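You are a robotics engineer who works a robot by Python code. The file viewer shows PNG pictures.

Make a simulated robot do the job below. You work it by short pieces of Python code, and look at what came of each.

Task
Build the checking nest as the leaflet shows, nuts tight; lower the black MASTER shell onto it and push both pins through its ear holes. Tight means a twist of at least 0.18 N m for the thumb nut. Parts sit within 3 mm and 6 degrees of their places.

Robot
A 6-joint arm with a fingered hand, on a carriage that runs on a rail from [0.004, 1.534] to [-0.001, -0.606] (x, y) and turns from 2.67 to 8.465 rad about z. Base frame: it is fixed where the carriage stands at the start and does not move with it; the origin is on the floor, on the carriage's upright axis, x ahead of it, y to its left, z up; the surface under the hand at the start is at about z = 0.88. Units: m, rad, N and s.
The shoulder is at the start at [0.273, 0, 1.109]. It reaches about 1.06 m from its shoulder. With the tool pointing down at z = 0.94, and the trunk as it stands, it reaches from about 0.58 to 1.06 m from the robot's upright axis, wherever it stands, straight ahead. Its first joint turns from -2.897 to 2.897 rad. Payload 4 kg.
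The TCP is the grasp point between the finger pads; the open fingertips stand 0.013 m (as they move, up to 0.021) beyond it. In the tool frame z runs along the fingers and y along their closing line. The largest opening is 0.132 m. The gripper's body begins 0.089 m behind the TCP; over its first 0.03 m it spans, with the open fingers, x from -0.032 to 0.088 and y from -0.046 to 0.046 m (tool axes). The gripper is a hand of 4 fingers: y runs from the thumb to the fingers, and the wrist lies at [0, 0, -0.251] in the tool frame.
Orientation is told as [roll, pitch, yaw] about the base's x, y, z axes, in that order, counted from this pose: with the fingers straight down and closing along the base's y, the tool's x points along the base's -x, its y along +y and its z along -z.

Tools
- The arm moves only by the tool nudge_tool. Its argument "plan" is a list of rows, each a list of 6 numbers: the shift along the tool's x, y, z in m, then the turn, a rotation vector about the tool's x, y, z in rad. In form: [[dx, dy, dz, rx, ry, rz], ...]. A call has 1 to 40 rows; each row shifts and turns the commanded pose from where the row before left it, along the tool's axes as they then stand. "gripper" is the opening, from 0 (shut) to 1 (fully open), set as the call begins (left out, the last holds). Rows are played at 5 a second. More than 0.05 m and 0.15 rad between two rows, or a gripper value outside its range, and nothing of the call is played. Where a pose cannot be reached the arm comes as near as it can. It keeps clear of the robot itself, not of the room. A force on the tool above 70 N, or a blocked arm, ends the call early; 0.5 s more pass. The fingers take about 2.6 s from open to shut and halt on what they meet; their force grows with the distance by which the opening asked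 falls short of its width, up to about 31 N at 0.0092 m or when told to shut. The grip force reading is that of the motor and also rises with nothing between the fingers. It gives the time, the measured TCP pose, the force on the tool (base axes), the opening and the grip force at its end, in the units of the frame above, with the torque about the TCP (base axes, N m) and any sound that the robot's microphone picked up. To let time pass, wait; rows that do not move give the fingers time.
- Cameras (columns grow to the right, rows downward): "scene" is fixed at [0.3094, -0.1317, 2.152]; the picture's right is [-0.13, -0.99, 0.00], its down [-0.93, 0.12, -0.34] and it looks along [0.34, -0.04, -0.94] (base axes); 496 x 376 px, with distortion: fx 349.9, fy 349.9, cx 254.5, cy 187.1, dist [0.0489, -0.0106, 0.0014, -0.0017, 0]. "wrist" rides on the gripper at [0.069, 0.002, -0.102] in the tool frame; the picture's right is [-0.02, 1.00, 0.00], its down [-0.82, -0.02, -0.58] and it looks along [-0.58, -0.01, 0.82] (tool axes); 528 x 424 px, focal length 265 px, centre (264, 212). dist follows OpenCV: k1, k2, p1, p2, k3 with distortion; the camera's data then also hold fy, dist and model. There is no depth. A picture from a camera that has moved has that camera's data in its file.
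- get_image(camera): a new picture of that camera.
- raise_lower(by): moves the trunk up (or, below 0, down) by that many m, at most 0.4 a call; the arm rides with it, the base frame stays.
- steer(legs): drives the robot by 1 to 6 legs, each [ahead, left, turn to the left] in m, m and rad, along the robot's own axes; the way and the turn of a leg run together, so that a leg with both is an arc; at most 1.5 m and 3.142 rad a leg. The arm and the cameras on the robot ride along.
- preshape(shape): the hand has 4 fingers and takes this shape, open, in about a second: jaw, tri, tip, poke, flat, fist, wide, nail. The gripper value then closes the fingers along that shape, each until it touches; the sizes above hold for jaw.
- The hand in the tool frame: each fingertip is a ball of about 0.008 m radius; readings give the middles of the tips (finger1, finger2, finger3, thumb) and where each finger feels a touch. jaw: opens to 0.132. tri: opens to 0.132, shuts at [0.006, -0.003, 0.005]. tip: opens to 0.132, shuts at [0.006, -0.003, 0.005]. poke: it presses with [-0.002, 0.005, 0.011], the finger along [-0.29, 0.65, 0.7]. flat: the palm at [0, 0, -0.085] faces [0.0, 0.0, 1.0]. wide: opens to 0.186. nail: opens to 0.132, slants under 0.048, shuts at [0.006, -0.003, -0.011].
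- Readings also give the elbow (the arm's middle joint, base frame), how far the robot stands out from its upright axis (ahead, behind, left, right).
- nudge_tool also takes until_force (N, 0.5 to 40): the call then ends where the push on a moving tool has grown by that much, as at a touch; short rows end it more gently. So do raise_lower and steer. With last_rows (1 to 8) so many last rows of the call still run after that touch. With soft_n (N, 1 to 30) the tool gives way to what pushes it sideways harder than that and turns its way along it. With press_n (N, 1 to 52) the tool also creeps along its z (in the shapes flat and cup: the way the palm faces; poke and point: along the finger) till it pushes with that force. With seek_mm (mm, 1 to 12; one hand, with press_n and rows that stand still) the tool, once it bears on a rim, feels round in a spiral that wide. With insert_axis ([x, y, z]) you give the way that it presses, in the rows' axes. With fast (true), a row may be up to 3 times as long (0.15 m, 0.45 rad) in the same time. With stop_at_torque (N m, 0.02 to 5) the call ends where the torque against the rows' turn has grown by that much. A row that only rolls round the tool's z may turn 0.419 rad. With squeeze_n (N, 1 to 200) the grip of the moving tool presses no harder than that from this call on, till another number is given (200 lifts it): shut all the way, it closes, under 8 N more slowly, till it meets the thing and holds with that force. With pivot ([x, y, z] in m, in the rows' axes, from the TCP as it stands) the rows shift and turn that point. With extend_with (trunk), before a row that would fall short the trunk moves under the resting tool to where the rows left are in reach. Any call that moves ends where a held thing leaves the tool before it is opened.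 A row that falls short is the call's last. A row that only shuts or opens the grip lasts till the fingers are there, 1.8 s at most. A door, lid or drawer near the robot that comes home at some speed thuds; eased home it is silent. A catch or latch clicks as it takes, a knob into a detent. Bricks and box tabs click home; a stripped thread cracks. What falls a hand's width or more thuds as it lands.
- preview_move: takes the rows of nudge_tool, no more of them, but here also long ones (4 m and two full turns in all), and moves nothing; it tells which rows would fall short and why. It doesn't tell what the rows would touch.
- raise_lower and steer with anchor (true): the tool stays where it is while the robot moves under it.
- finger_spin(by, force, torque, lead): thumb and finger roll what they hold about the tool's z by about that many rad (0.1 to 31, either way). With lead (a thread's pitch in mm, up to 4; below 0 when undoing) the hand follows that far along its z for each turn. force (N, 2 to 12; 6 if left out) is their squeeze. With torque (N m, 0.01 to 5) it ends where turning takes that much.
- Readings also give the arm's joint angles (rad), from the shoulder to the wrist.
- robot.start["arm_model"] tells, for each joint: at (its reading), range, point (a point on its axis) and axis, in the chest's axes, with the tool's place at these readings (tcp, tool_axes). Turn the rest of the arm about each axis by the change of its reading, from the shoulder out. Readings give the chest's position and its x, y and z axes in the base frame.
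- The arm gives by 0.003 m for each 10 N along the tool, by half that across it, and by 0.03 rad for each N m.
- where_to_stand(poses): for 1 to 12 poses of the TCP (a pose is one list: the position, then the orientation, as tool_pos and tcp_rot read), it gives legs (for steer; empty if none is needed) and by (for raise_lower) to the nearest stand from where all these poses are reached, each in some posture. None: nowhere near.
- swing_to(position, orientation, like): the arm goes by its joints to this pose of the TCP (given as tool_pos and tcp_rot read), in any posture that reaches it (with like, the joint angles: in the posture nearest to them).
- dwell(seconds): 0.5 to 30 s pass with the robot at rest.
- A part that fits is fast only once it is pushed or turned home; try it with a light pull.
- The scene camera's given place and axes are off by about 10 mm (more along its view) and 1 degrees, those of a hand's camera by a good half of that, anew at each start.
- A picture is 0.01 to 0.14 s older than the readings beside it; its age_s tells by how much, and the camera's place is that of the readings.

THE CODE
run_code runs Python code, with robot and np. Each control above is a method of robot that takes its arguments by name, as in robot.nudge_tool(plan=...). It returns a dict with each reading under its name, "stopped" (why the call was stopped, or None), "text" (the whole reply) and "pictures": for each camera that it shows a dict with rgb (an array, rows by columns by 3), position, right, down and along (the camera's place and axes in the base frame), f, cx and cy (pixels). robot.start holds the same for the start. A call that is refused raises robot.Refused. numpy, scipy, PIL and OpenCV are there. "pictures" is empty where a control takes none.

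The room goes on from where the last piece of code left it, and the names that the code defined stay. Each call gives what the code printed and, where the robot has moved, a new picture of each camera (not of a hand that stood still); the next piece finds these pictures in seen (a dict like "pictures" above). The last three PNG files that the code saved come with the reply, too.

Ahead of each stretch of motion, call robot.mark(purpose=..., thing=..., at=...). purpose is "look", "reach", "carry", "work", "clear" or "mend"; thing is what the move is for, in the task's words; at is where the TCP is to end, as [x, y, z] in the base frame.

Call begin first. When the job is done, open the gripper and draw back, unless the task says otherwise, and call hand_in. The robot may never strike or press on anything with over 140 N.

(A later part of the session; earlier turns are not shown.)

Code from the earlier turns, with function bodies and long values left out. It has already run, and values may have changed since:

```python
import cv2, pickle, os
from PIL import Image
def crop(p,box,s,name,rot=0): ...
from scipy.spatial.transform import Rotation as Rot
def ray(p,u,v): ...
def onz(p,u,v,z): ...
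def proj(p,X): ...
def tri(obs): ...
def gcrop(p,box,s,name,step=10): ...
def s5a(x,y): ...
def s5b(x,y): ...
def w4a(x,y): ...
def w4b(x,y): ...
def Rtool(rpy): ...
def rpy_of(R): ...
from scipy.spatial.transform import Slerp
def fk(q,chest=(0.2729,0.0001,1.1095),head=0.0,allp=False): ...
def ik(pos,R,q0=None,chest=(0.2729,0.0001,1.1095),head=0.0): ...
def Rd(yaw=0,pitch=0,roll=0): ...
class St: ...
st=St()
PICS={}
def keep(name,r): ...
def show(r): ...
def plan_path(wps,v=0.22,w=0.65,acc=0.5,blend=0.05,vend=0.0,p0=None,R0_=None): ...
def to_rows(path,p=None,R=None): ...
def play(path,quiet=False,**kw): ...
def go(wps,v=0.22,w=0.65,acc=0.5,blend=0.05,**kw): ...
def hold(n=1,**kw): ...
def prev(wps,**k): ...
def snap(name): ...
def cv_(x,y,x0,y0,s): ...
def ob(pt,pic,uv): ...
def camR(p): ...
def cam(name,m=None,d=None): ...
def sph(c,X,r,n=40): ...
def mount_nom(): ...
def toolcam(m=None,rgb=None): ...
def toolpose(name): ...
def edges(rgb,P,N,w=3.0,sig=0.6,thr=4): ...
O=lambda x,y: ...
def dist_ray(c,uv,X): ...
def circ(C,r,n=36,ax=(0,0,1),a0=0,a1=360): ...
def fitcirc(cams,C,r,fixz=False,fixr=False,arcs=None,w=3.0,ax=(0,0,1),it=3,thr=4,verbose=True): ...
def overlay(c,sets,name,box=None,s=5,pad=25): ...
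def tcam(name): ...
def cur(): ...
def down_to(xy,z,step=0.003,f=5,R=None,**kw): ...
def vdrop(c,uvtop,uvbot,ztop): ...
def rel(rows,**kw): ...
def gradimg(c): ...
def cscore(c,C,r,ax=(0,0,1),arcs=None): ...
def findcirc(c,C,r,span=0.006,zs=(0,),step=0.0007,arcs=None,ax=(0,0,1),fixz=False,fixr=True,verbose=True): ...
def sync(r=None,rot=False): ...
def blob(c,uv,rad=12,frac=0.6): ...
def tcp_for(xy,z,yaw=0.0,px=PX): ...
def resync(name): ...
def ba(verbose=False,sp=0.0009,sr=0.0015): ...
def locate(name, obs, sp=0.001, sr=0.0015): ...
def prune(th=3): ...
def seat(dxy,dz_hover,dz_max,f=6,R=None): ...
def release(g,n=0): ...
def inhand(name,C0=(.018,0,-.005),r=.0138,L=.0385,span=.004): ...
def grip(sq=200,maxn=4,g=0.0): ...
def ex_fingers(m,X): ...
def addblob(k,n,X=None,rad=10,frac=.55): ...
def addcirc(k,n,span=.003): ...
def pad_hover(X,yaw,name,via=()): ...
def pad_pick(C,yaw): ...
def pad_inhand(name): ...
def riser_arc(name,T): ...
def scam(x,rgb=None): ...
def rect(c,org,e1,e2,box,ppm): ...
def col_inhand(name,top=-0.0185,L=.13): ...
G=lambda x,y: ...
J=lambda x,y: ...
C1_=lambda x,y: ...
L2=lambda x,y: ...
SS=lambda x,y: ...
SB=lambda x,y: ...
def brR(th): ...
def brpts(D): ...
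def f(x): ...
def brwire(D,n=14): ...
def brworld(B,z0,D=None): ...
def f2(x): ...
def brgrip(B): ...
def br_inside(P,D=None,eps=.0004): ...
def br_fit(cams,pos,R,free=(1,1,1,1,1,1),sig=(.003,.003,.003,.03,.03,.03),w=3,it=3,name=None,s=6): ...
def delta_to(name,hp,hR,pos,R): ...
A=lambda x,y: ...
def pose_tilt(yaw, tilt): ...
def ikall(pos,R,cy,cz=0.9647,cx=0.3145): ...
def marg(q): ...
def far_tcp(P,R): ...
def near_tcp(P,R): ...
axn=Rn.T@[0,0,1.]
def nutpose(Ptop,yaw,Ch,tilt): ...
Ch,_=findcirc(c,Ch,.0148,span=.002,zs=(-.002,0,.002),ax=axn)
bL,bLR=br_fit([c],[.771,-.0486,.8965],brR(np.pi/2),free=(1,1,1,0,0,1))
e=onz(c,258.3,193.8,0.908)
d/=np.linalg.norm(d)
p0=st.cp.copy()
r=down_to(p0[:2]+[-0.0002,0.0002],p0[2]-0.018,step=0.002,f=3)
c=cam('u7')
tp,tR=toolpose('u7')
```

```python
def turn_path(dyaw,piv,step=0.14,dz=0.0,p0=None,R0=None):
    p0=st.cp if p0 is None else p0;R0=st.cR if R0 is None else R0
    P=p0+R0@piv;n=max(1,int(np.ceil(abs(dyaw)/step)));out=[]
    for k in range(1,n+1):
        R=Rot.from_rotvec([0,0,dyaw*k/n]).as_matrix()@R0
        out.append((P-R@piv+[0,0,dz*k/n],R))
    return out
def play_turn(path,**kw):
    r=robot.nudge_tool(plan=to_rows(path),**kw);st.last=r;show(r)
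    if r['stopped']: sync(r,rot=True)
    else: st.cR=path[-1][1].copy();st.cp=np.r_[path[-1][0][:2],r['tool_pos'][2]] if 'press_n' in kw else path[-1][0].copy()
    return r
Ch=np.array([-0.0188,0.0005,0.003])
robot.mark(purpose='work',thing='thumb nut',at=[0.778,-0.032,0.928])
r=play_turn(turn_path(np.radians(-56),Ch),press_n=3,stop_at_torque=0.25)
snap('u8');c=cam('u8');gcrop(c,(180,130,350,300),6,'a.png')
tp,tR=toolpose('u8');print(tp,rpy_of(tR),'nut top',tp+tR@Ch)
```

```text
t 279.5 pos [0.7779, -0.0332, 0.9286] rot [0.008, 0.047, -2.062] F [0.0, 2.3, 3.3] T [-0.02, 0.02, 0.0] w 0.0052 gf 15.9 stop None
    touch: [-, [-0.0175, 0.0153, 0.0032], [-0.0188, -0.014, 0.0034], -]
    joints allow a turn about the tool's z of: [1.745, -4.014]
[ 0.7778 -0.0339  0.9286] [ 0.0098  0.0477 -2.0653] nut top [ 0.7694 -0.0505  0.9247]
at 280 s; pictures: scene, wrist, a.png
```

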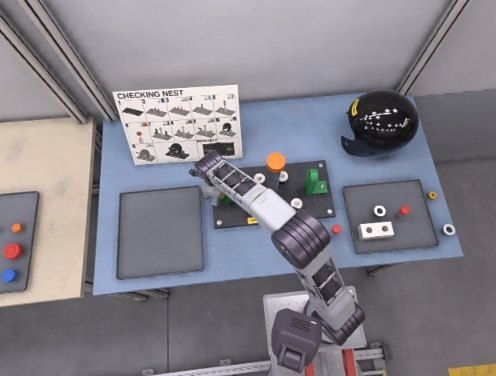

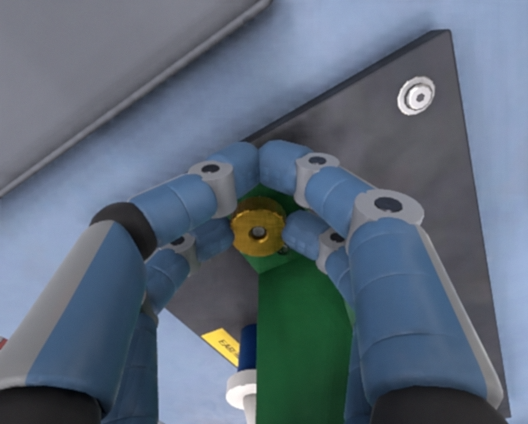

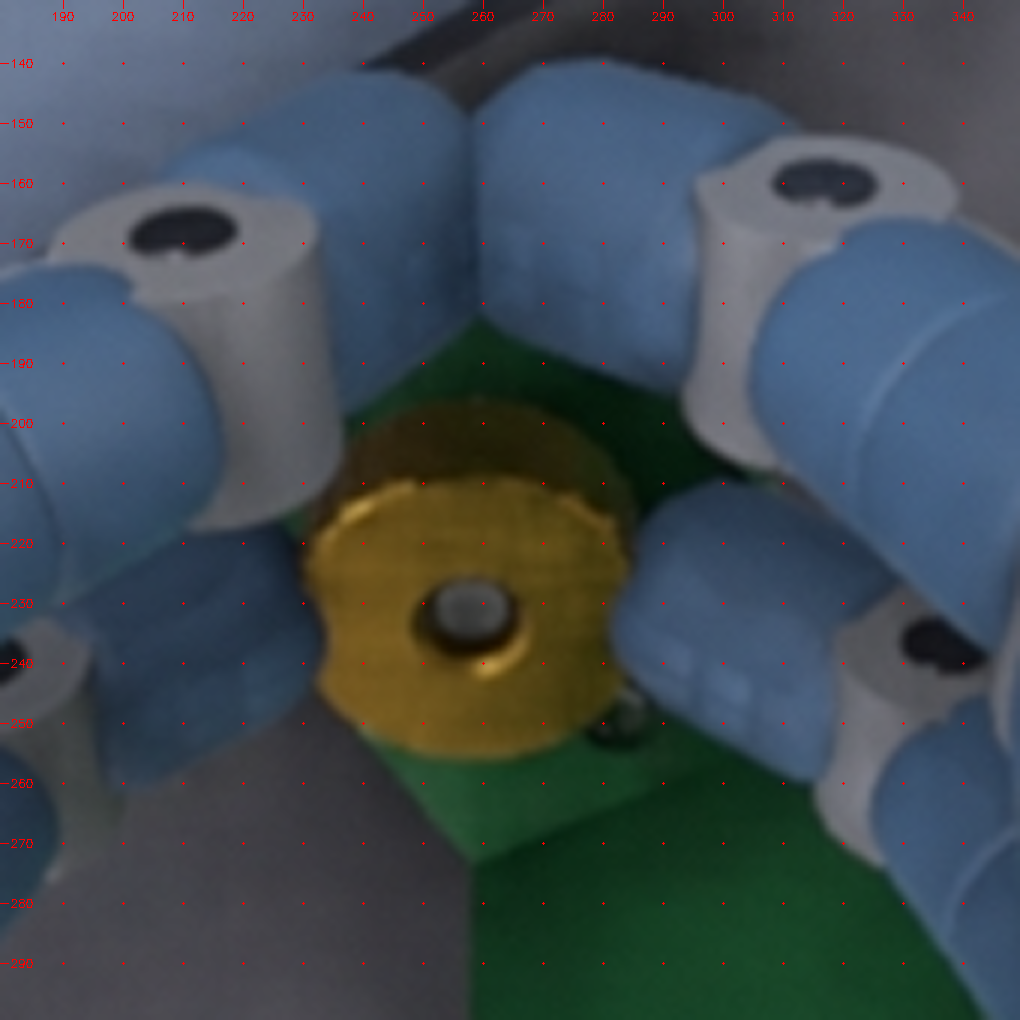

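```python
seen_=set()
for k,p in PICS.items():
    if 'tips' in p:
        t=p['tips'];key=round(t[1][1],3)
        if key not in seen_: seen_.add(key);print(k,t.tolist())
```

```text
start [[0.0185, 0.0739, 0.0049], [-0.0182, 0.0745, 0.0048], [-0.0182, -0.0744, 0.0058], [0.0181, -0.0744, 0.0047]]
r2h [[0.0176, 0.0286, 0.0052], [-0.0181, 0.0283, 0.0053], [-0.0182, -0.0288, 0.0063], [0.0175, -0.0327, 0.0064]]
r2h3 [[0.0179, 0.0274, 0.0051], [-0.0178, 0.0274, 0.0049], [-0.0182, -0.0268, 0.0046], [0.0175, -0.0277, 0.0048]]
r2g1 [[0.0178, 0.0071, 0.0051], [-0.018, 0.0056, 0.0046], [-0.0179, -0.0067, 0.0049], [0.0185, -0.0038, 0.0048]]
r2l [[0.0178, 0.0071, 0.0051], [-0.0181, 0.0037, 0.0038], [-0.0175, -0.0051, 0.0043], [0.019, -0.0029, 0.0035]]
c5 [[0.0182, 0.007, 0.0053], [-0.0179, 0.005, 0.0037], [-0.0176, -0.004, 0.0039], [0.0207, -0.0023, 0.0031]]
c6 [[0.0179, 0.0729, 0.0054], [-0.0179, 0.0727, 0.0066], [-0.0179, -0.0727, 0.0061], [0.0185, -0.0734, 0.0061]]
c7 [[0.0178, 0.0516, 0.0054], [-0.0172, 0.0514, 0.0052], [-0.0176, -0.0513, 0.0055], [0.0181, -0.0553, 0.0065]]
c13 [[0.0179, 0.0312, 0.004], [-0.0175, 0.0217, 0.0046], [-0.0179, -0.023, 0.0041], [0.0183, -0.033, 0.0057]]
c14 [[0.0181, 0.0047, 0.0033], [-0.0183, 0.0067, 0.0037], [-0.0176, -0.006, 0.0035], [0.0177, -0.0078, 0.0039]]
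r1h [[0.0179, 0.0326, 0.0059], [-0.0184, 0.0306, 0.0047], [-0.018, -0.0306, 0.0043], [0.0178, -0.032, 0.0043]]
r4h [[0.018, 0.0306, 0.0053], [-0.019, 0.0297, 0.0041], [-0.0175, -0.0295, 0.0062], [0.0182, -0.0292, 0.0051]]
p2h [[0.0186, 0.0332, 0.0052], [-0.0187, 0.034, 0.0055], [-0.0181, -0.0335, 0.0062], [0.018, -0.0343, 0.0047]]
p2g [[0.0176, 0.0195, 0.0052], [-0.0178, 0.0168, 0.004], [-0.0175, -0.0159, 0.0055], [0.0183, -0.0173, 0.0057]]
g1 [[0.0177, 0.0159, 0.0043], [-0.018, 0.0135, 0.0036], [-0.0174, -0.0133, 0.0035], [0.0193, -0.0144, 0.004]]
h1 [[0.0181, 0.0176, 0.004], [-0.0182, 0.0183, 0.0045], [-0.0178, -0.0155, 0.0043], [0.0192, -0.0158, 0.0041]]
h2 [[0.0183, 0.0168, 0.0041], [-0.0196, 0.0197, 0.0037], [-0.0178, -0.0155, 0.0043], [0.018, -0.0156, 0.0055]]
j1 [[0.0181, 0.0178, 0.0051], [-0.0182, 0.016, 0.0047], [-0.0186, -0.0171, 0.006], [0.0188, -0.0174, 0.0049]]
cBh [[0.0177, 0.0346, 0.0053], [-0.0176, 0.0358, 0.0051], [-0.0187, -0.0351, 0.0049], [0.0185, -0.0357, 0.0047]]
cBg [[0.0182, 0.0166, 0.0055], [-0.018, 0.0107, 0.0041], [-0.018, -0.0152, 0.0047], [0.0201, -0.0205, 0.0049]]
k3 [[0.0177, 0.0284, 0.0048], [-0.0182, 0.0264, 0.0041], [-0.018, -0.0271, 0.0053], [0.0191, -0.0319, 0.0053]]
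l4 [[0.0185, 0.0356, 0.0052], [-0.0191, 0.0349, 0.0049], [-0.0178, -0.0357, 0.0047], [0.019, -0.0364, 0.0055]]
oh [[0.0181, 0.0414, 0.0056], [-0.0187, 0.0424, 0.0049], [-0.018, -0.0419, 0.0049], [0.0192, -0.0419, 0.0056]]
m4 [[0.0185, 0.0391, 0.0053], [-0.0182, 0.0391, 0.0059], [-0.0177, -0.039, 0.0035], [0.0179, -0.0388, 0.005]]
o4 [[0.0182, 0.0318, 0.005], [-0.018, 0.0321, 0.0053], [-0.0179, -0.0317, 0.0047], [0.0186, -0.0314, 0.0044]]
u4 [[0.0176, 0.0068, 0.0048], [-0.0174, 0.019, 0.0034], [-0.0177, -0.0194, 0.0042], [0.0179, -0.0035, 0.0052]]
at 280 s; pictures: none, as the robot has not moved
```

```python
NA=st.cp+st.cR@Ch;print('nut top centre (command coords)',NA)
GC=0.30;F2=np.array([-0.018,0.008+0.066*GC,0.013]);RC=0.011
Rv=Rd(-np.pi/2)
pc=NA+[RC,0,0]-Rv@F2;print(pc)
robot.mark(purpose='work',thing='thumb nut',at=pc.tolist())
p0=st.cp.copy();R0_=st.cR.copy()
Rm=Rot.from_matrix(np.array([R0_,Rv])).mean().as_matrix()
path=[(p0+[0,0,0.001],R0_),(p0+[0,0,0.003],R0_)]
tp_=turn_path(np.radians(28),Ch,step=0.125)
sl=Slerp([0,1],Rot.from_matrix(np.array([R0_,Rv])))
zs=[0.008,0.013,0.015,0.015];sh=[0,0.0,0.55,1]
for k in range(4):
    R=sl((k+1)/4).as_matrix();pa=NA-R@Ch+[0,0,zs[k]]
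    pb=pc+[0,0,0.005]
    path.append((pa*(1-sh[k])+pb*sh[k],R))
r=play(path,gripper=GC)
r=down_to(pc[:2],pc[2]-0.006,step=0.002,f=2.5)
snap('u9');c=cam('u9');gcrop(c,(200,130,370,300),6,'a.png')
print(r['fingertips'])
```

```text
nut top centre (command coords) [ 0.7714 -0.0489  0.9246]
[ 0.7546 -0.0309  0.9376]
t 281.3 pos [0.752, -0.0313, 0.9413] rot [0.011, -0.002, -1.566] F [-0.2, 0.6, 0.8] T [0.01, 0.01, 0.01] w 0.0401 gf 0.1 stop None
    joints allow a turn about the tool's z of: [2.269, -3.665]
t 282.3 pos [0.7519, -0.0312, 0.9404] rot [0.009, -0.003, -1.568] F [0.1, 0.3, -0.1] T [-0.04, 0.01, 0.02] w 0.0402 gf 0.0 stop stopped in row 3: the force on the tool changed by as much as was asked; the commanded pose now lies on the row's line, as far along as the tool got
    touch: [-, [-0.0165, 0.0288, 0.0143], -, -]
    joints allow a turn about the tool's z of: [2.269, -3.665]
    stopped in row 3: the force on the tool changed by as much as was asked; the commanded pose now lies on the row's line, as far along as the tool got
[[0.0181, 0.0275, 0.006], [-0.0182, 0.0279, 0.0042], [-0.0177, -0.0278, 0.0052], [0.0182, -0.0286, 0.0041]]
at 282 s; pictures: scene, wrist, a.png
```

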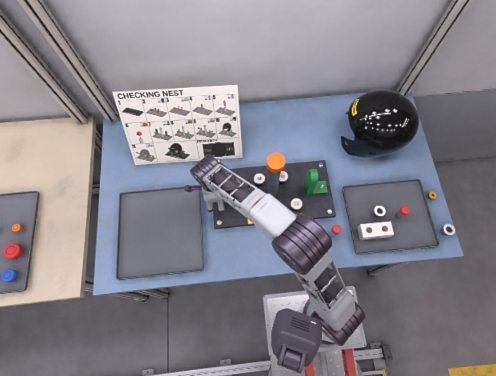

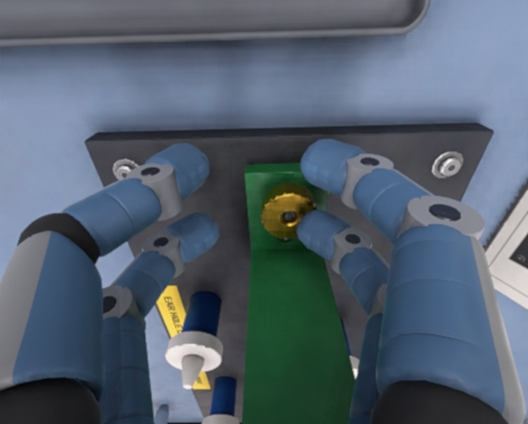

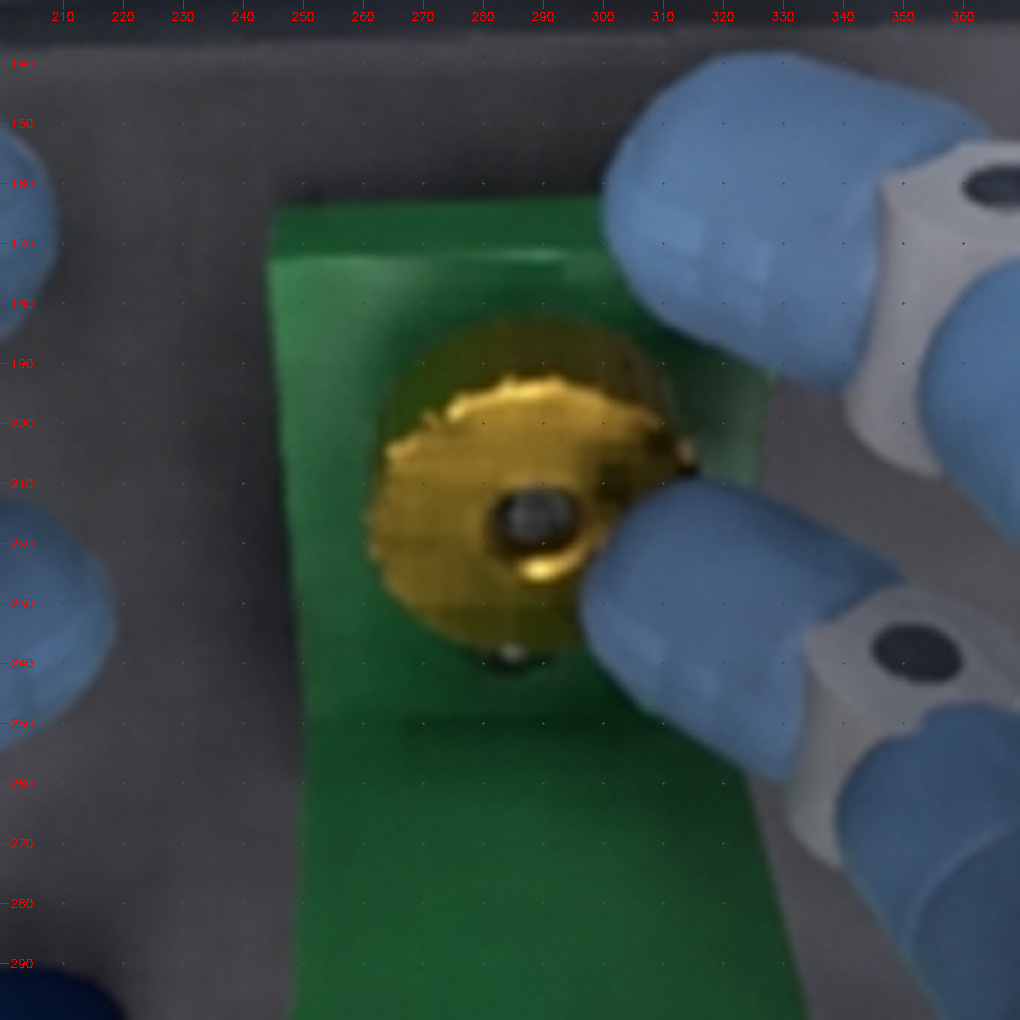

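```python
tc=tcam('u9')
h=onz(tc,288.8,217.6,0.0143);print('hole (tool)',h)
C,rr=fitcirc([tc],h,0.015,fixr=True,arcs=[None],w=2.5)
C2,rr=fitcirc([tc],h,0.015,fixz=True,fixr=True,arcs=[None],w=2.5)
overlay(tc,[circ(C,0.015,40),circ(C2,0.0047,20),np.array([[-0.018,0.0278,0.005],[-0.018,0.0278,0.0135]])],'a.png',s=8,pad=20)
c=cam('u9');print(onz(c,288.8,217.6,0.9255))
```

```text
hole (tool) [-0.0173  0.0171  0.0143]
circle [-0.0174  0.017   0.0147] dia 0.03 med 0.37 n 35
circle [-0.0171  0.017   0.0143] dia 0.03 med 0.39 n 35
a.png box (240, 173, 336, 258) s 8
[ 0.7697 -0.0481  0.9255]
at 282 s; pictures: a.png
```

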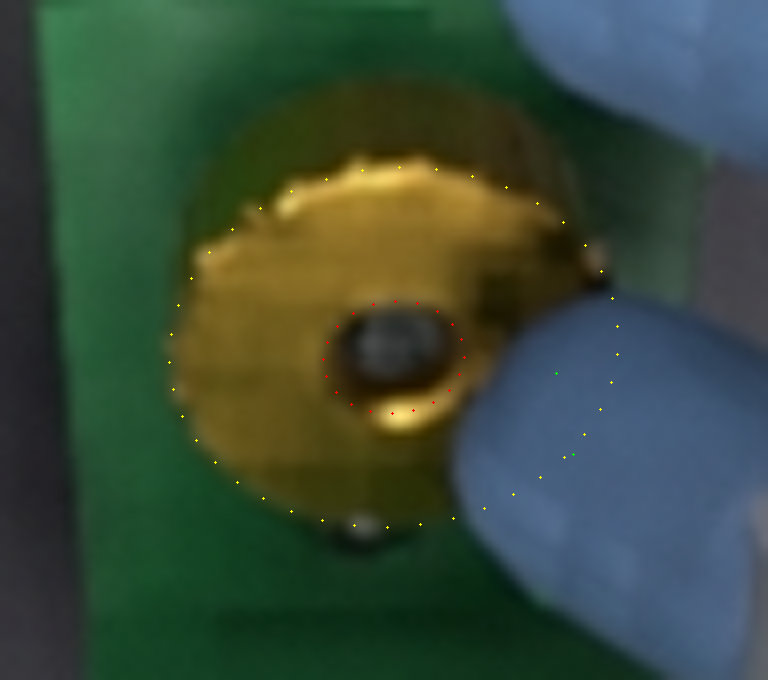

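```python
def crank(off,turns,n=12,press=4,gain=1.0):
    off=np.array([off[0],off[1],0.]);rows=[];prev=off.copy();N=int(round(turns*n))
    for k in range(1,N+1):
        q=Rot.from_rotvec([0,0,2*np.pi*k/n]).as_matrix()@off*(gain if k<N else 1)
        rows.append([float(x) for x in np.r_[q-prev,0,0,0]]);prev=q
    r=robot.nudge_tool(plan=rows,press_n=press);st.last=r;show(r)
    st.cp=st.cp+st.cR@(prev-off);st.cp[2]=r['tool_pos'][2]
    return r
r=crank((-0.0007,0.0107),2,n=12,press=4,gain=1.02)
print(r['fingertips'])
snap('u10');c=cam('u10');gcrop(c,(200,130,370,300),6,'a.png')
```

```text
t 287.6 pos [0.7524, -0.0304, 0.9389] rot [0.011, -0.003, -1.567] F [-1.2, 1.4, 4.4] T [-0.02, -0.12, 0.01] w 0.04 gf 0.1 stop None
    touch: [-, [-0.0186, 0.0261, 0.0147], -, -]
    joints allow a turn about the tool's z of: [2.269, -3.665]
[[0.0181, 0.0275, 0.006], [-0.0181, 0.0257, 0.0055], [-0.0177, -0.0278, 0.0052], [0.0182, -0.0286, 0.0041]]
at 288 s; pictures: scene, wrist, a.png
```

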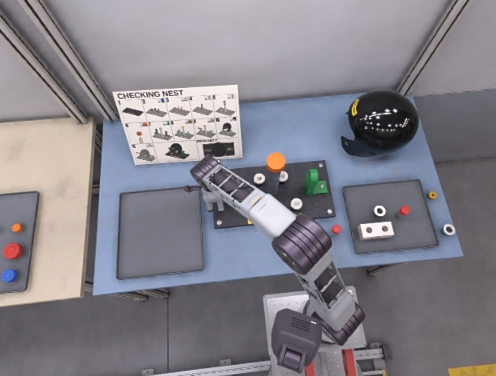

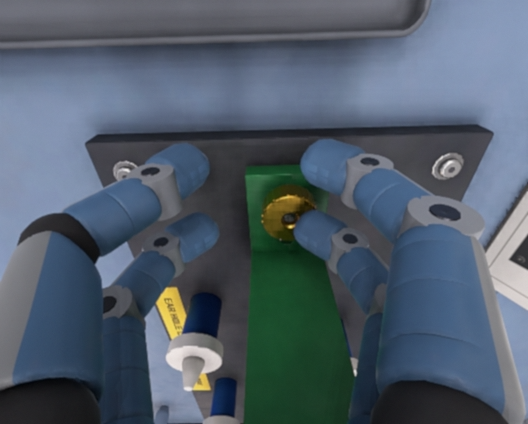

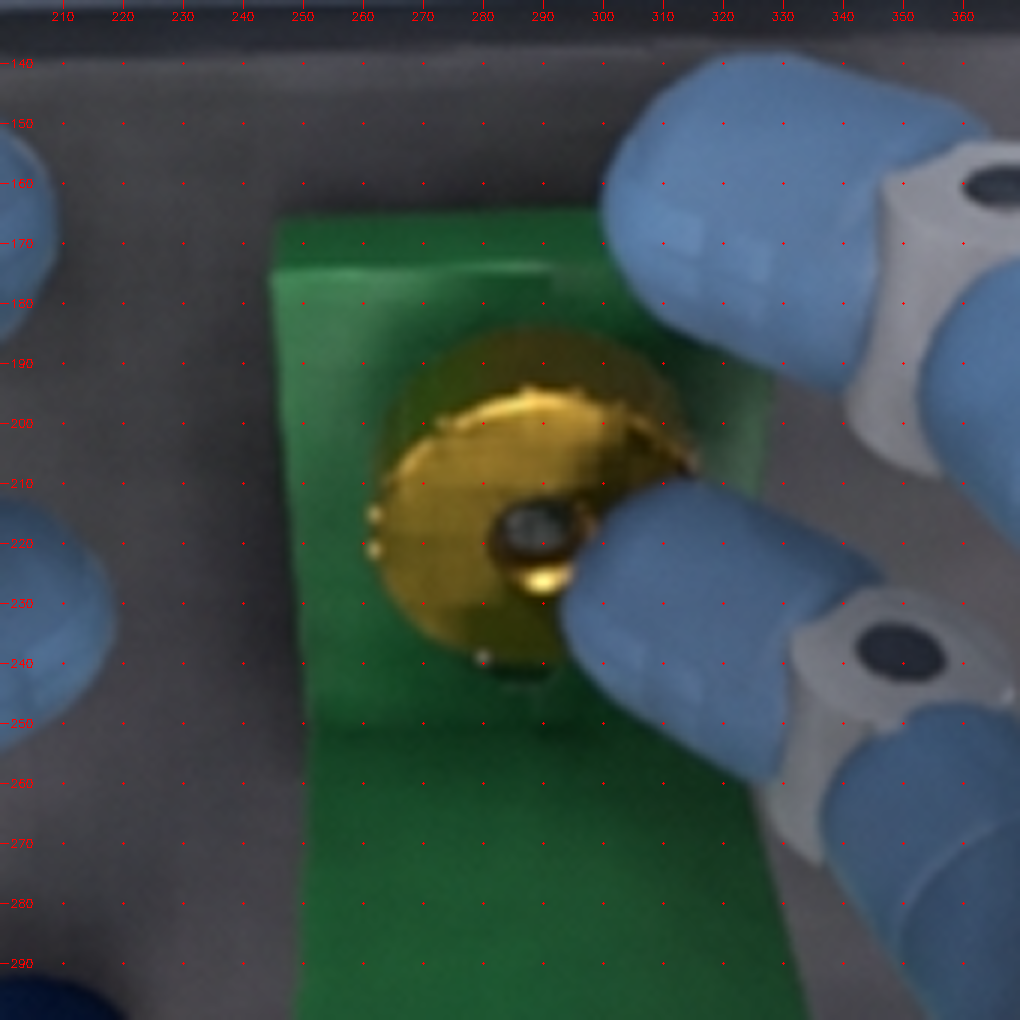

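```python
def nut_h(name,b0,bR,z0,show_=None):
    c=cam(name)
    p,Rr=br_fit([c],b0,bR,free=(1,1,0,0,0,1),w=4)
    best=max((cscore(c,np.r_[p[:2],z]+d,0.015,np.array([0,0,1.]),None),z,tuple(d)) for z in np.arange(z0-0.008,z0+0.004,0.0004) for d in np.array([[0,0,0],[.0005,0,0],[-.0005,0,0]]))
    C,_=fitcirc([c],np.r_[p[:2],best[1]]+best[2],0.015,fixz=True,fixr=True,w=2,verbose=False)
    o=c['position'];d=C-o;t=(p[1]-o[1])/d[1];print(name,'nut top',o+t*d,'stud',p)
    return (o+t*d)[2]
for n in['u9','u10']: nut_h(n,bL,bLR,0.925)
print(list(PICS))
```

```text
bracket [ 0.7699 -0.048   0.8955] [0.     0.     1.5787] n 106 med 0.28
u9 nut top [ 0.7696 -0.048   0.9254] stud [ 0.7699 -0.048   0.8955]
bracket [ 0.7715 -0.0488  0.8955] [ 0.     -0.      1.5751] n 106 med 0.24
u10 nut top [ 0.7712 -0.0488  0.925 ] stud [ 0.7715 -0.0488  0.8955]
['start', 'low', 'leaf1', 'r2h', 'r2h2', 'r2h3', 'r2h4', 'r2g0', 'r2g1', 'r2l', 'c1', 'c2', 'c3', 'c4', 'c5', 'c6', 'c7', 'c8', 'c9', 'c10', 'c11', 'c12', 'c13', 'c14', 'c15', 'c16', 'c17', 'r1h', 'r1g', 'd1', 'd2', 'd3', 'r4h', 'r4g', 'e1', 'e2', 'r3h', 'r3g', 'f1', 'f2', 'p2h', 'p2g', 'g1', 'g1b', 'g2', 'g3', 'p3h', 'h1', 'h2', 'p1h', 'i1', 'i2', 'p4a', 'p4h', 'j1', 'j2', 'cBh', 'cBg', 'k1', 'k2', 'k3', 'cAh', 'l1', 'l2', 'l3', 'l4', 'oh', 'm1', 'm2', 'm3', 'm4', 'b1h', 'b1g', 'n1', 'n2', 'n3', 'tr1', 'b2h', 'b2g', 'o1', 'o2', 'o3', 'o4', 'u1', 'u2', 'u3', 'u4', 'u5', 'u6', 'u7', 'u8', 'u9', 'u10']
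at 288 s; pictures: none, as the robot has not moved
```

```python
ims=[PICS[n]['rgb'] for n in['leaf1','low']]
Image.fromarray(ims[0]).resize((1584,1272),Image.BICUBIC).save('a.png')
a=np.concatenate([cv2.resize(np.ascontiguousarray(PICS[n]['rgb'][175+d:250+d,255:325]),None,fx=8,fy=8,interpolation=cv2.INTER_CUBIC) for n,d in(('u9',0),('u10',2))],1)
Image.fromarray(np.clip(a*1.5,0,255).astype(np.uint8)).save('b.png')
```

```text
at 288 s; pictures: a.png, b.png
```

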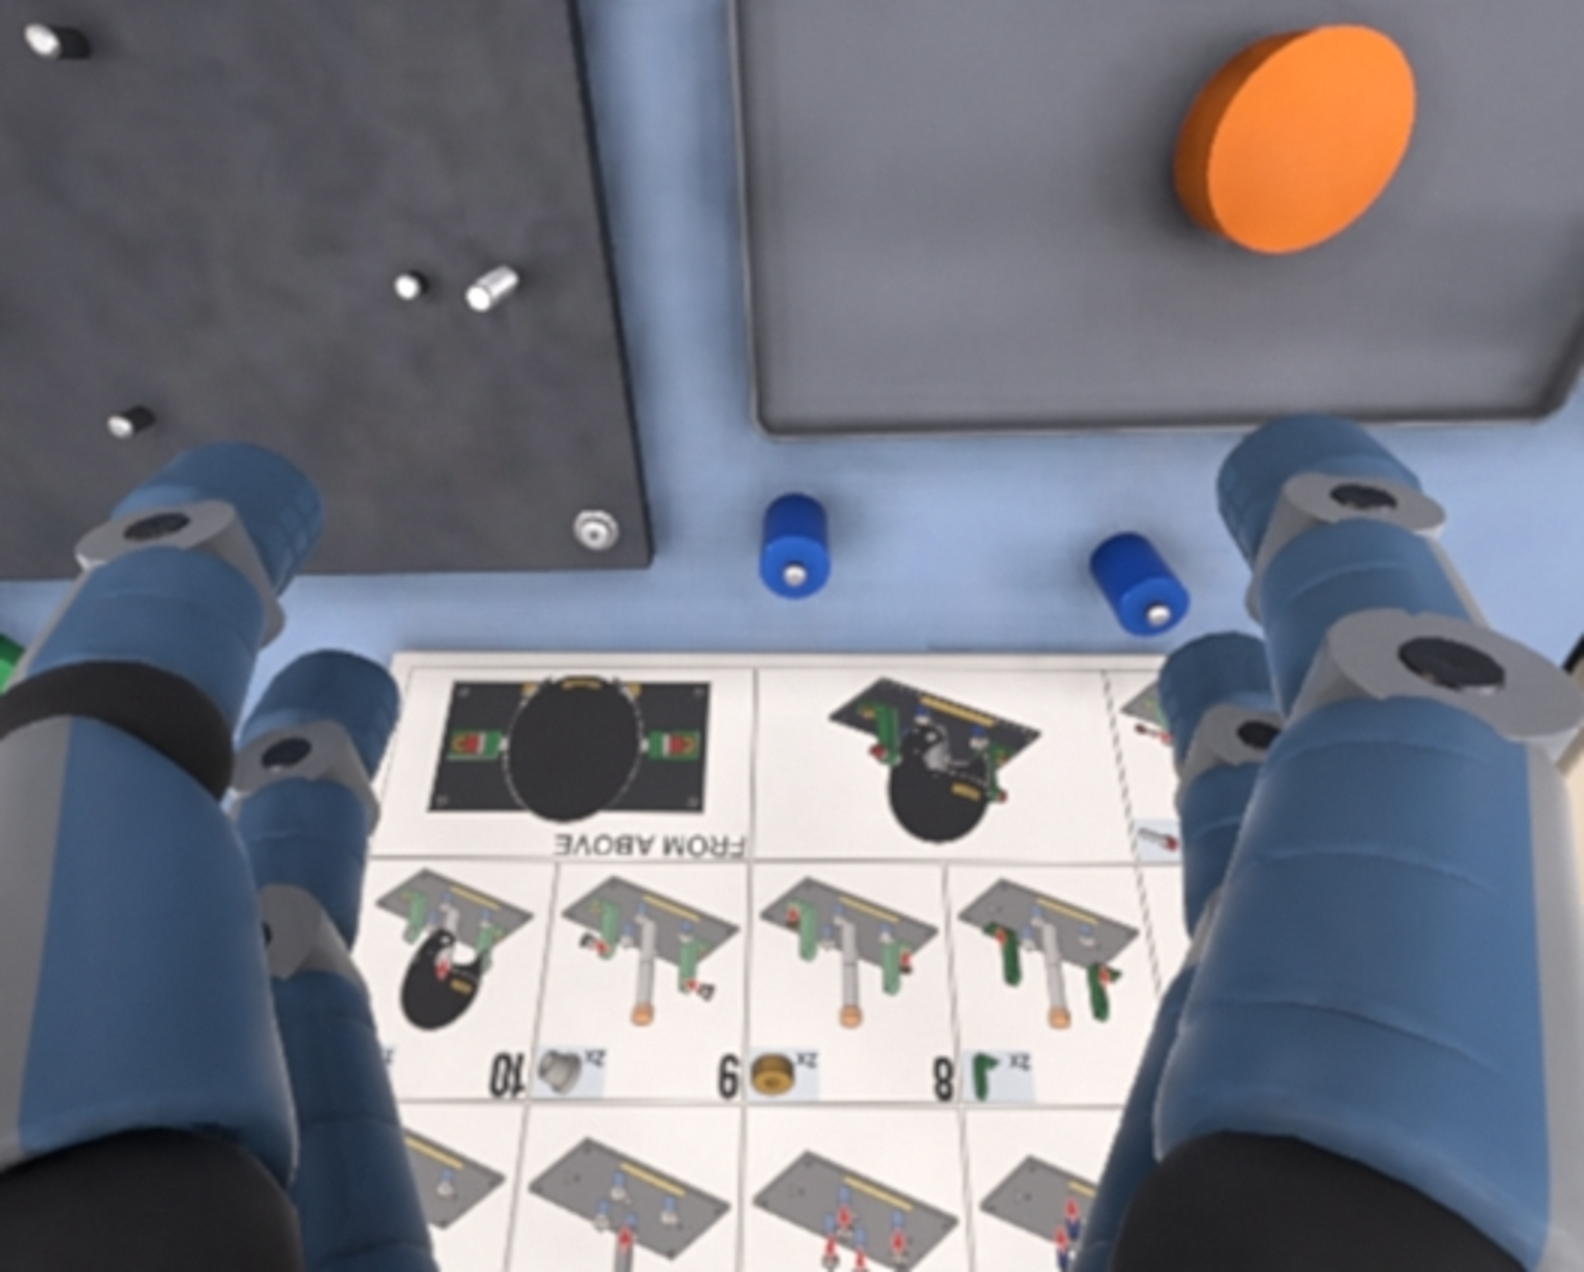

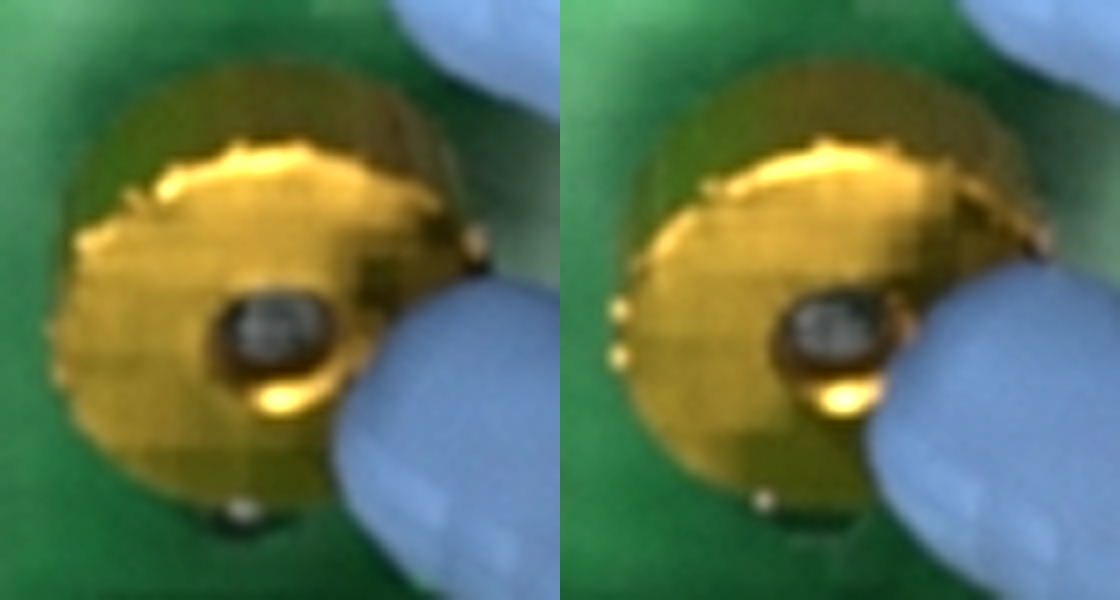

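```python
for n in['u7','u8']: nut_h(n,bL,bLR,0.926)
ims=[]
for n,(u,v) in(('u7',(258,232)),('u8',(258,232)),('u9',(289,217)),('u10',(289,219))):
    a=PICS[n]['rgb'][v-14:v+14,u-14:u+14].astype(float)
    ims.append(cv2.resize(np.clip(a*1.8,0,255).astype(np.uint8),None,fx=14,fy=14,interpolation=cv2.INTER_CUBIC))
Image.fromarray(np.concatenate(ims,1)).save('a.png')
for n in['o4','u4','u3']:
    print(n,proj(cam(n),np.array([0.7705,-0.0484,0.915])),proj(cam(n),np.array([0.769,-0.428,0.915])))
u,v=proj(cam('leaf1'),np.array([0.7705,-0.0484,0.91]))[0].astype(int)
gcrop(cam('leaf1'),(u-20,v-20,u+20,v+20),20,'b.png')
u,v=proj(cam('u4'),np.array([0.7705,-0.0484,0.915]))[0].astype(int)
gcrop(cam('u4'),(u-25,v-25,u+25,v+25),16,'c.png')
```

```text
bracket [ 0.7699 -0.0493  0.8955] [-0.      0.      1.5723] n 59 med 0.28
u7 nut top [ 0.7696 -0.0493  0.926 ] stud [ 0.7699 -0.0493  0.8955]
bracket [ 0.7695 -0.0503  0.8955] [ 0.     -0.      1.5807] n 47 med 0.14
u8 nut top [ 0.7696 -0.0503  0.9249] stud [ 0.7695 -0.0503  0.8955]
o4 [[-188.3785  133.137 ]] [[329.1955 138.5727]]
u4 [[256.6198 254.5815]] [[136.3738 442.3273]]
u3 [[215.9436 465.4858]] [[153.626  287.9514]]
at 288 s; pictures: a.png, b.png, c.png
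```

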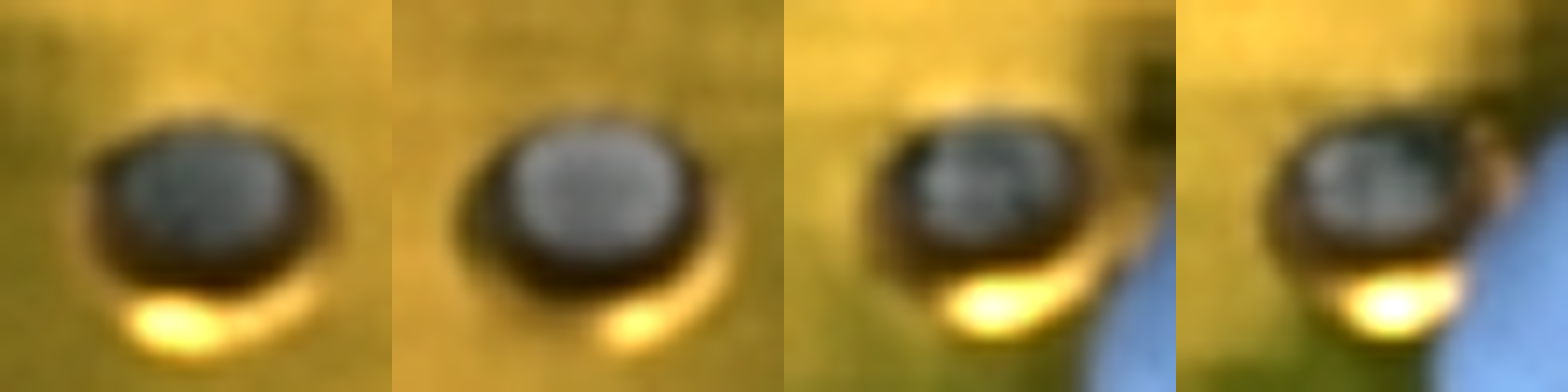

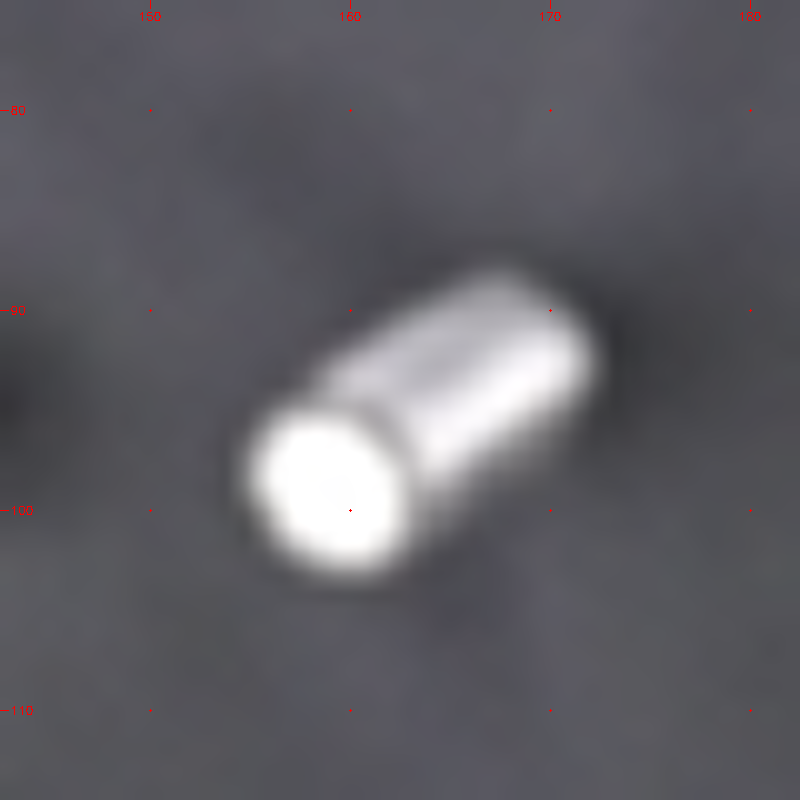

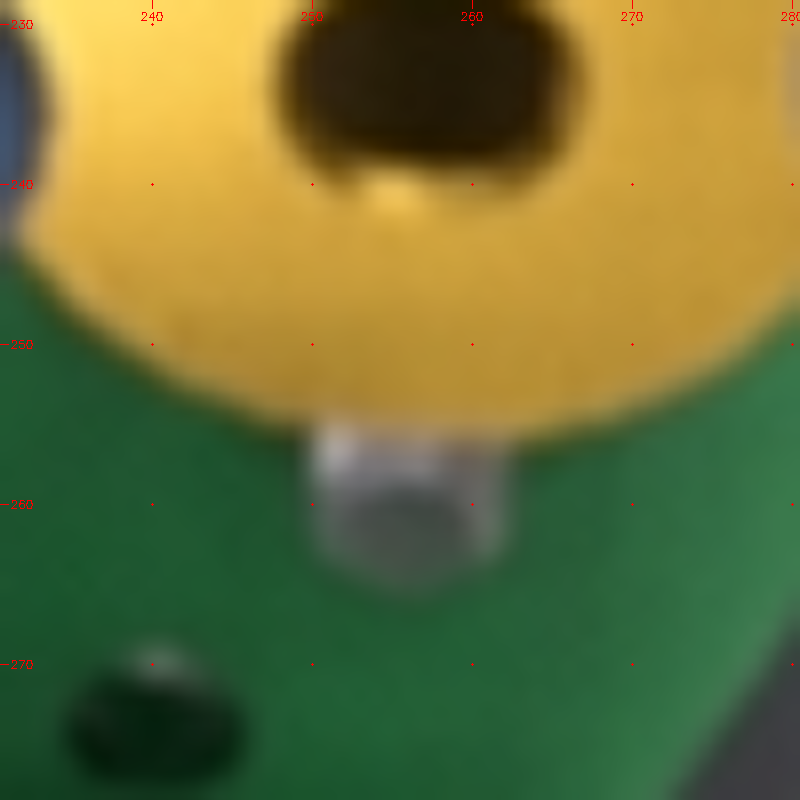

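```python
tp,tR=toolpose('u10');s_t=tR.T@(np.array([0.7715,-0.0488,0.925])-tp);print('stud in tool',s_t, st.cp, st.last['tool_pos'],tp)
sync();NA=st.cp+st.cR@s_t;print(NA)
PV=np.array([-0.018,0,0.003]);YA,YB=np.radians(-58),np.radians(-122)
def npose(yaw,dz=0): R=Rd(yaw);return (NA+[0,0,dz]-R@PV,R)
robot.mark(purpose='work',thing='thumb nut',at=npose(YA)[0].tolist())
p0=st.cp.copy()
path=[(p0+[0,0,0.005],st.cR)]
for k,(a,dz,f) in enumerate([(0.25,0.016,0.5),(0.5,0.015,1),(0.75,0.011,1),(1,0.005,1),(1,0.001,1)]):
    q,R=npose(-np.pi/2+a*(YA+np.pi/2),dz);q[:2]=p0[:2]*(1-f)+q[:2]*f;path.append((q,R))
r=play(path,gripper=0.30,until_force=8)
snap('u11');c=cam('u11');tc=tcam('u11')
overlay(tc,[circ(PV+[0,0,0.001],0.015,40)],'a.png',box=(180,130,350,300),s=6)
```

```text
stud in tool [-0.0184  0.0178  0.0145] [ 0.7519 -0.0312  0.9389] [0.7524, -0.0304, 0.9389] [ 0.7535 -0.0304  0.9393]
[ 0.7702 -0.0488  0.9244]
t 289.5 pos [0.7605, -0.0351, 0.9259] rot [0.005, -0.011, -1.013] F [0.0, 0.1, -0.1] T [0.0, 0.01, 0.0] w 0.0403 gf 0.1 stop None
    joints allow a turn about the tool's z of: [2.793, -3.142]
a.png box (180, 130, 350, 300) s 6
at 290 s; pictures: scene, wrist, a.png
```

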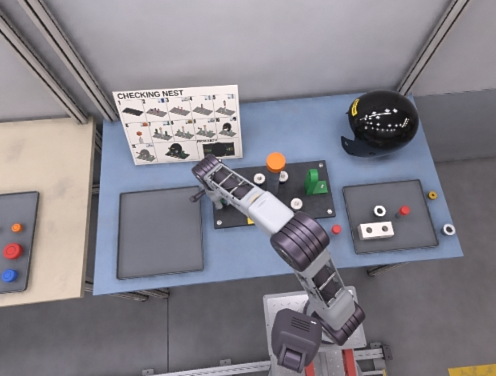

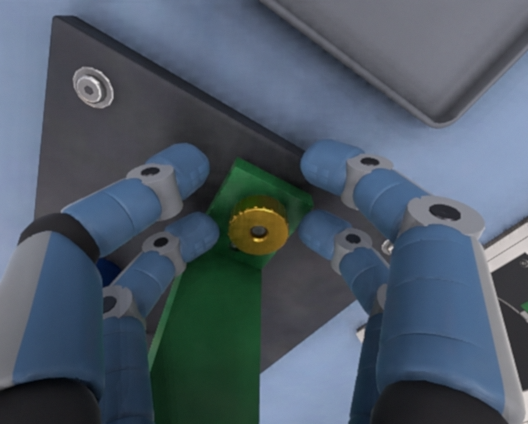

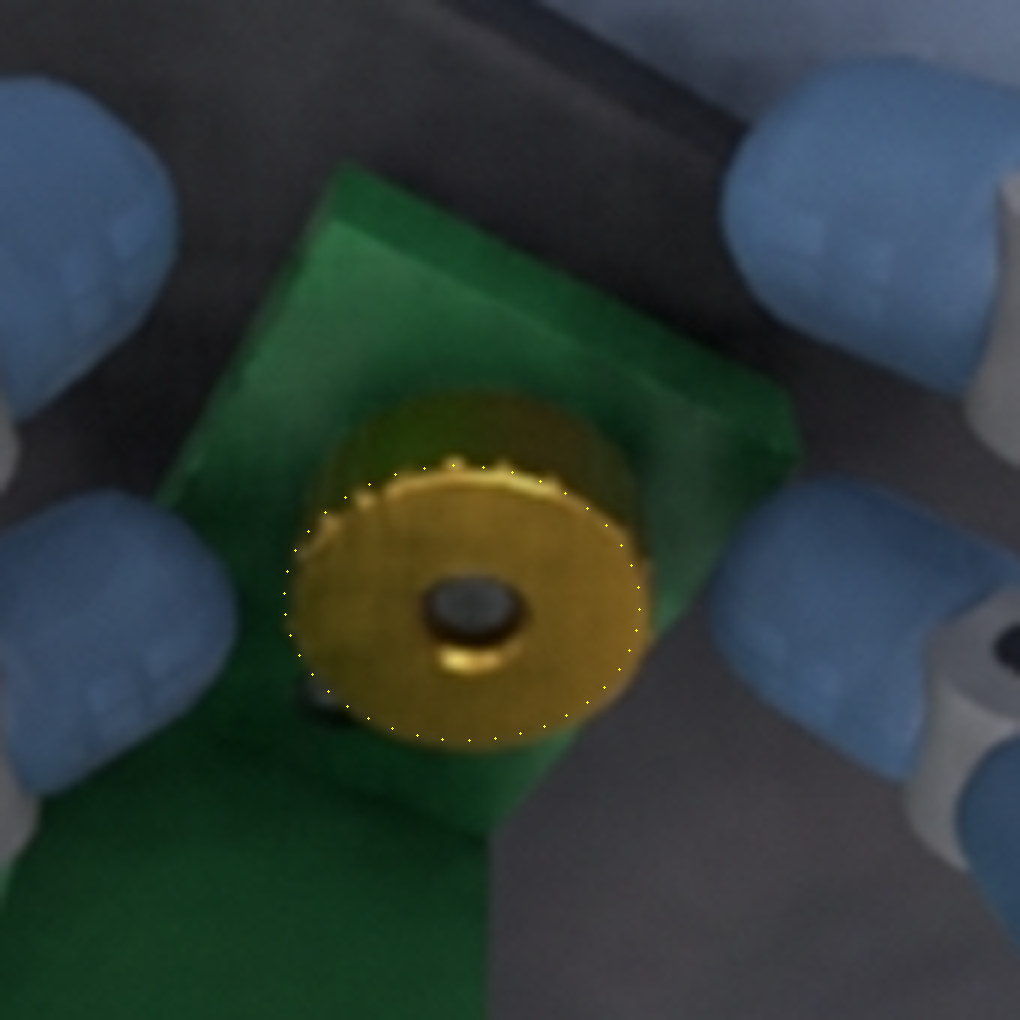

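```python
PVL=[-0.018,0.0,0.003]
def roll_rows(a,n): return [[0,0,0,0,0,float(a/n)]]*n
def twist(a,g=0.12,sq=20,press=3,tq=0.25,n=4):
    kw=dict(press_n=press) if press else {}
    r=robot.nudge_tool(plan=[[0]*6]+roll_rows(a,n),gripper=g,squeeze_n=sq,pivot=PVL,stop_at_torque=tq,**kw);st.last=r;show(r);return r
def untwist(a,g=0.28,n=3,dz=0.0):
    rows=[[0]*6]+[[0,0,float(dz/n),0,0,float(-a/n)]]*n if dz else [[0]*6]+roll_rows(-a,n)
    r=robot.nudge_tool(plan=rows,gripper=g,pivot=PVL);st.last=r;show(r);return r
SW=np.radians(64)
try:
    r=twist(SW)
    snap('u12')
    if not r['stopped']:
        r=untwist(SW);snap('u13')
except robot.Refused as e: print('refused',e)
for n in['u11','u13']:
    if n in PICS: nut_h(n,bL,bLR,0.925)
```

```text
refused row 2 steps farther than a row can; nothing moved
bracket [ 0.7699 -0.0482  0.8955] [0.    0.    1.579] n 135 med 0.24
u11 nut top [ 0.7697 -0.0482  0.9251] stud [ 0.7699 -0.0482  0.8955]
at 290 s; pictures: scene, wrist
```

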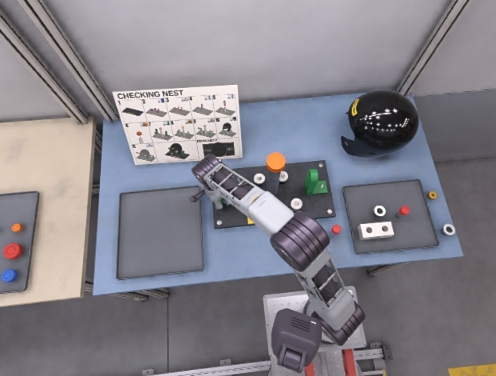

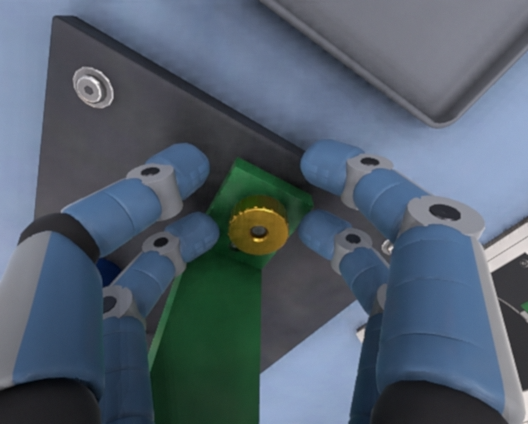

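```python
r=twist(SW,n=8)
snap('u12')
if not r['stopped']:
    r=untwist(SW,n=8);snap('u13')
for n in['u12','u13']:
    if n in PICS: nut_h(n,bL,bLR,0.925)
ims=[cv2.resize(np.ascontiguousarray(PICS[n]['rgb'][170:280,210:310]),None,fx=5,fy=5,interpolation=cv2.INTER_CUBIC) for n in('u11','u12','u13')]
Image.fromarray(np.concatenate(ims,1)).save('a.png')
```

```text
t 296.6 pos [0.7782, -0.0357, 0.9251] rot [0.003, -0.007, -2.13] F [-3.3, -3.8, 3.1] T [-0.04, 0.1, -0.02] w 0.0216 gf 19.2 stop None
    touch: [-, [-0.0172, 0.0142, 0.0042], [-0.0164, -0.0144, 0.0042], -]
    joints allow a turn about the tool's z of: [1.745, -4.189]
t 299.9 pos [0.76, -0.0352, 0.9225] rot [0.006, -0.007, -1.01] F [-0.8, -0.1, 0.5] T [-0.01, -0.02, -0.02] w 0.0358 gf 0.1 stop None
    joints allow a turn about the tool's z of: [2.793, -3.142]
bracket [ 0.77   -0.0492  0.8955] [-0.      0.      1.5762] n 40 med 0.12
u12 nut top [ 0.77   -0.0492  0.9244] stud [ 0.77   -0.0492  0.8955]
bracket [ 0.7698 -0.048   0.8955] [0.     0.     1.5768] n 114 med 0.17
u13 nut top [ 0.7695 -0.048   0.9249] stud [ 0.7698 -0.048   0.8955]
at 300 s; pictures: scene, wrist, a.png
```

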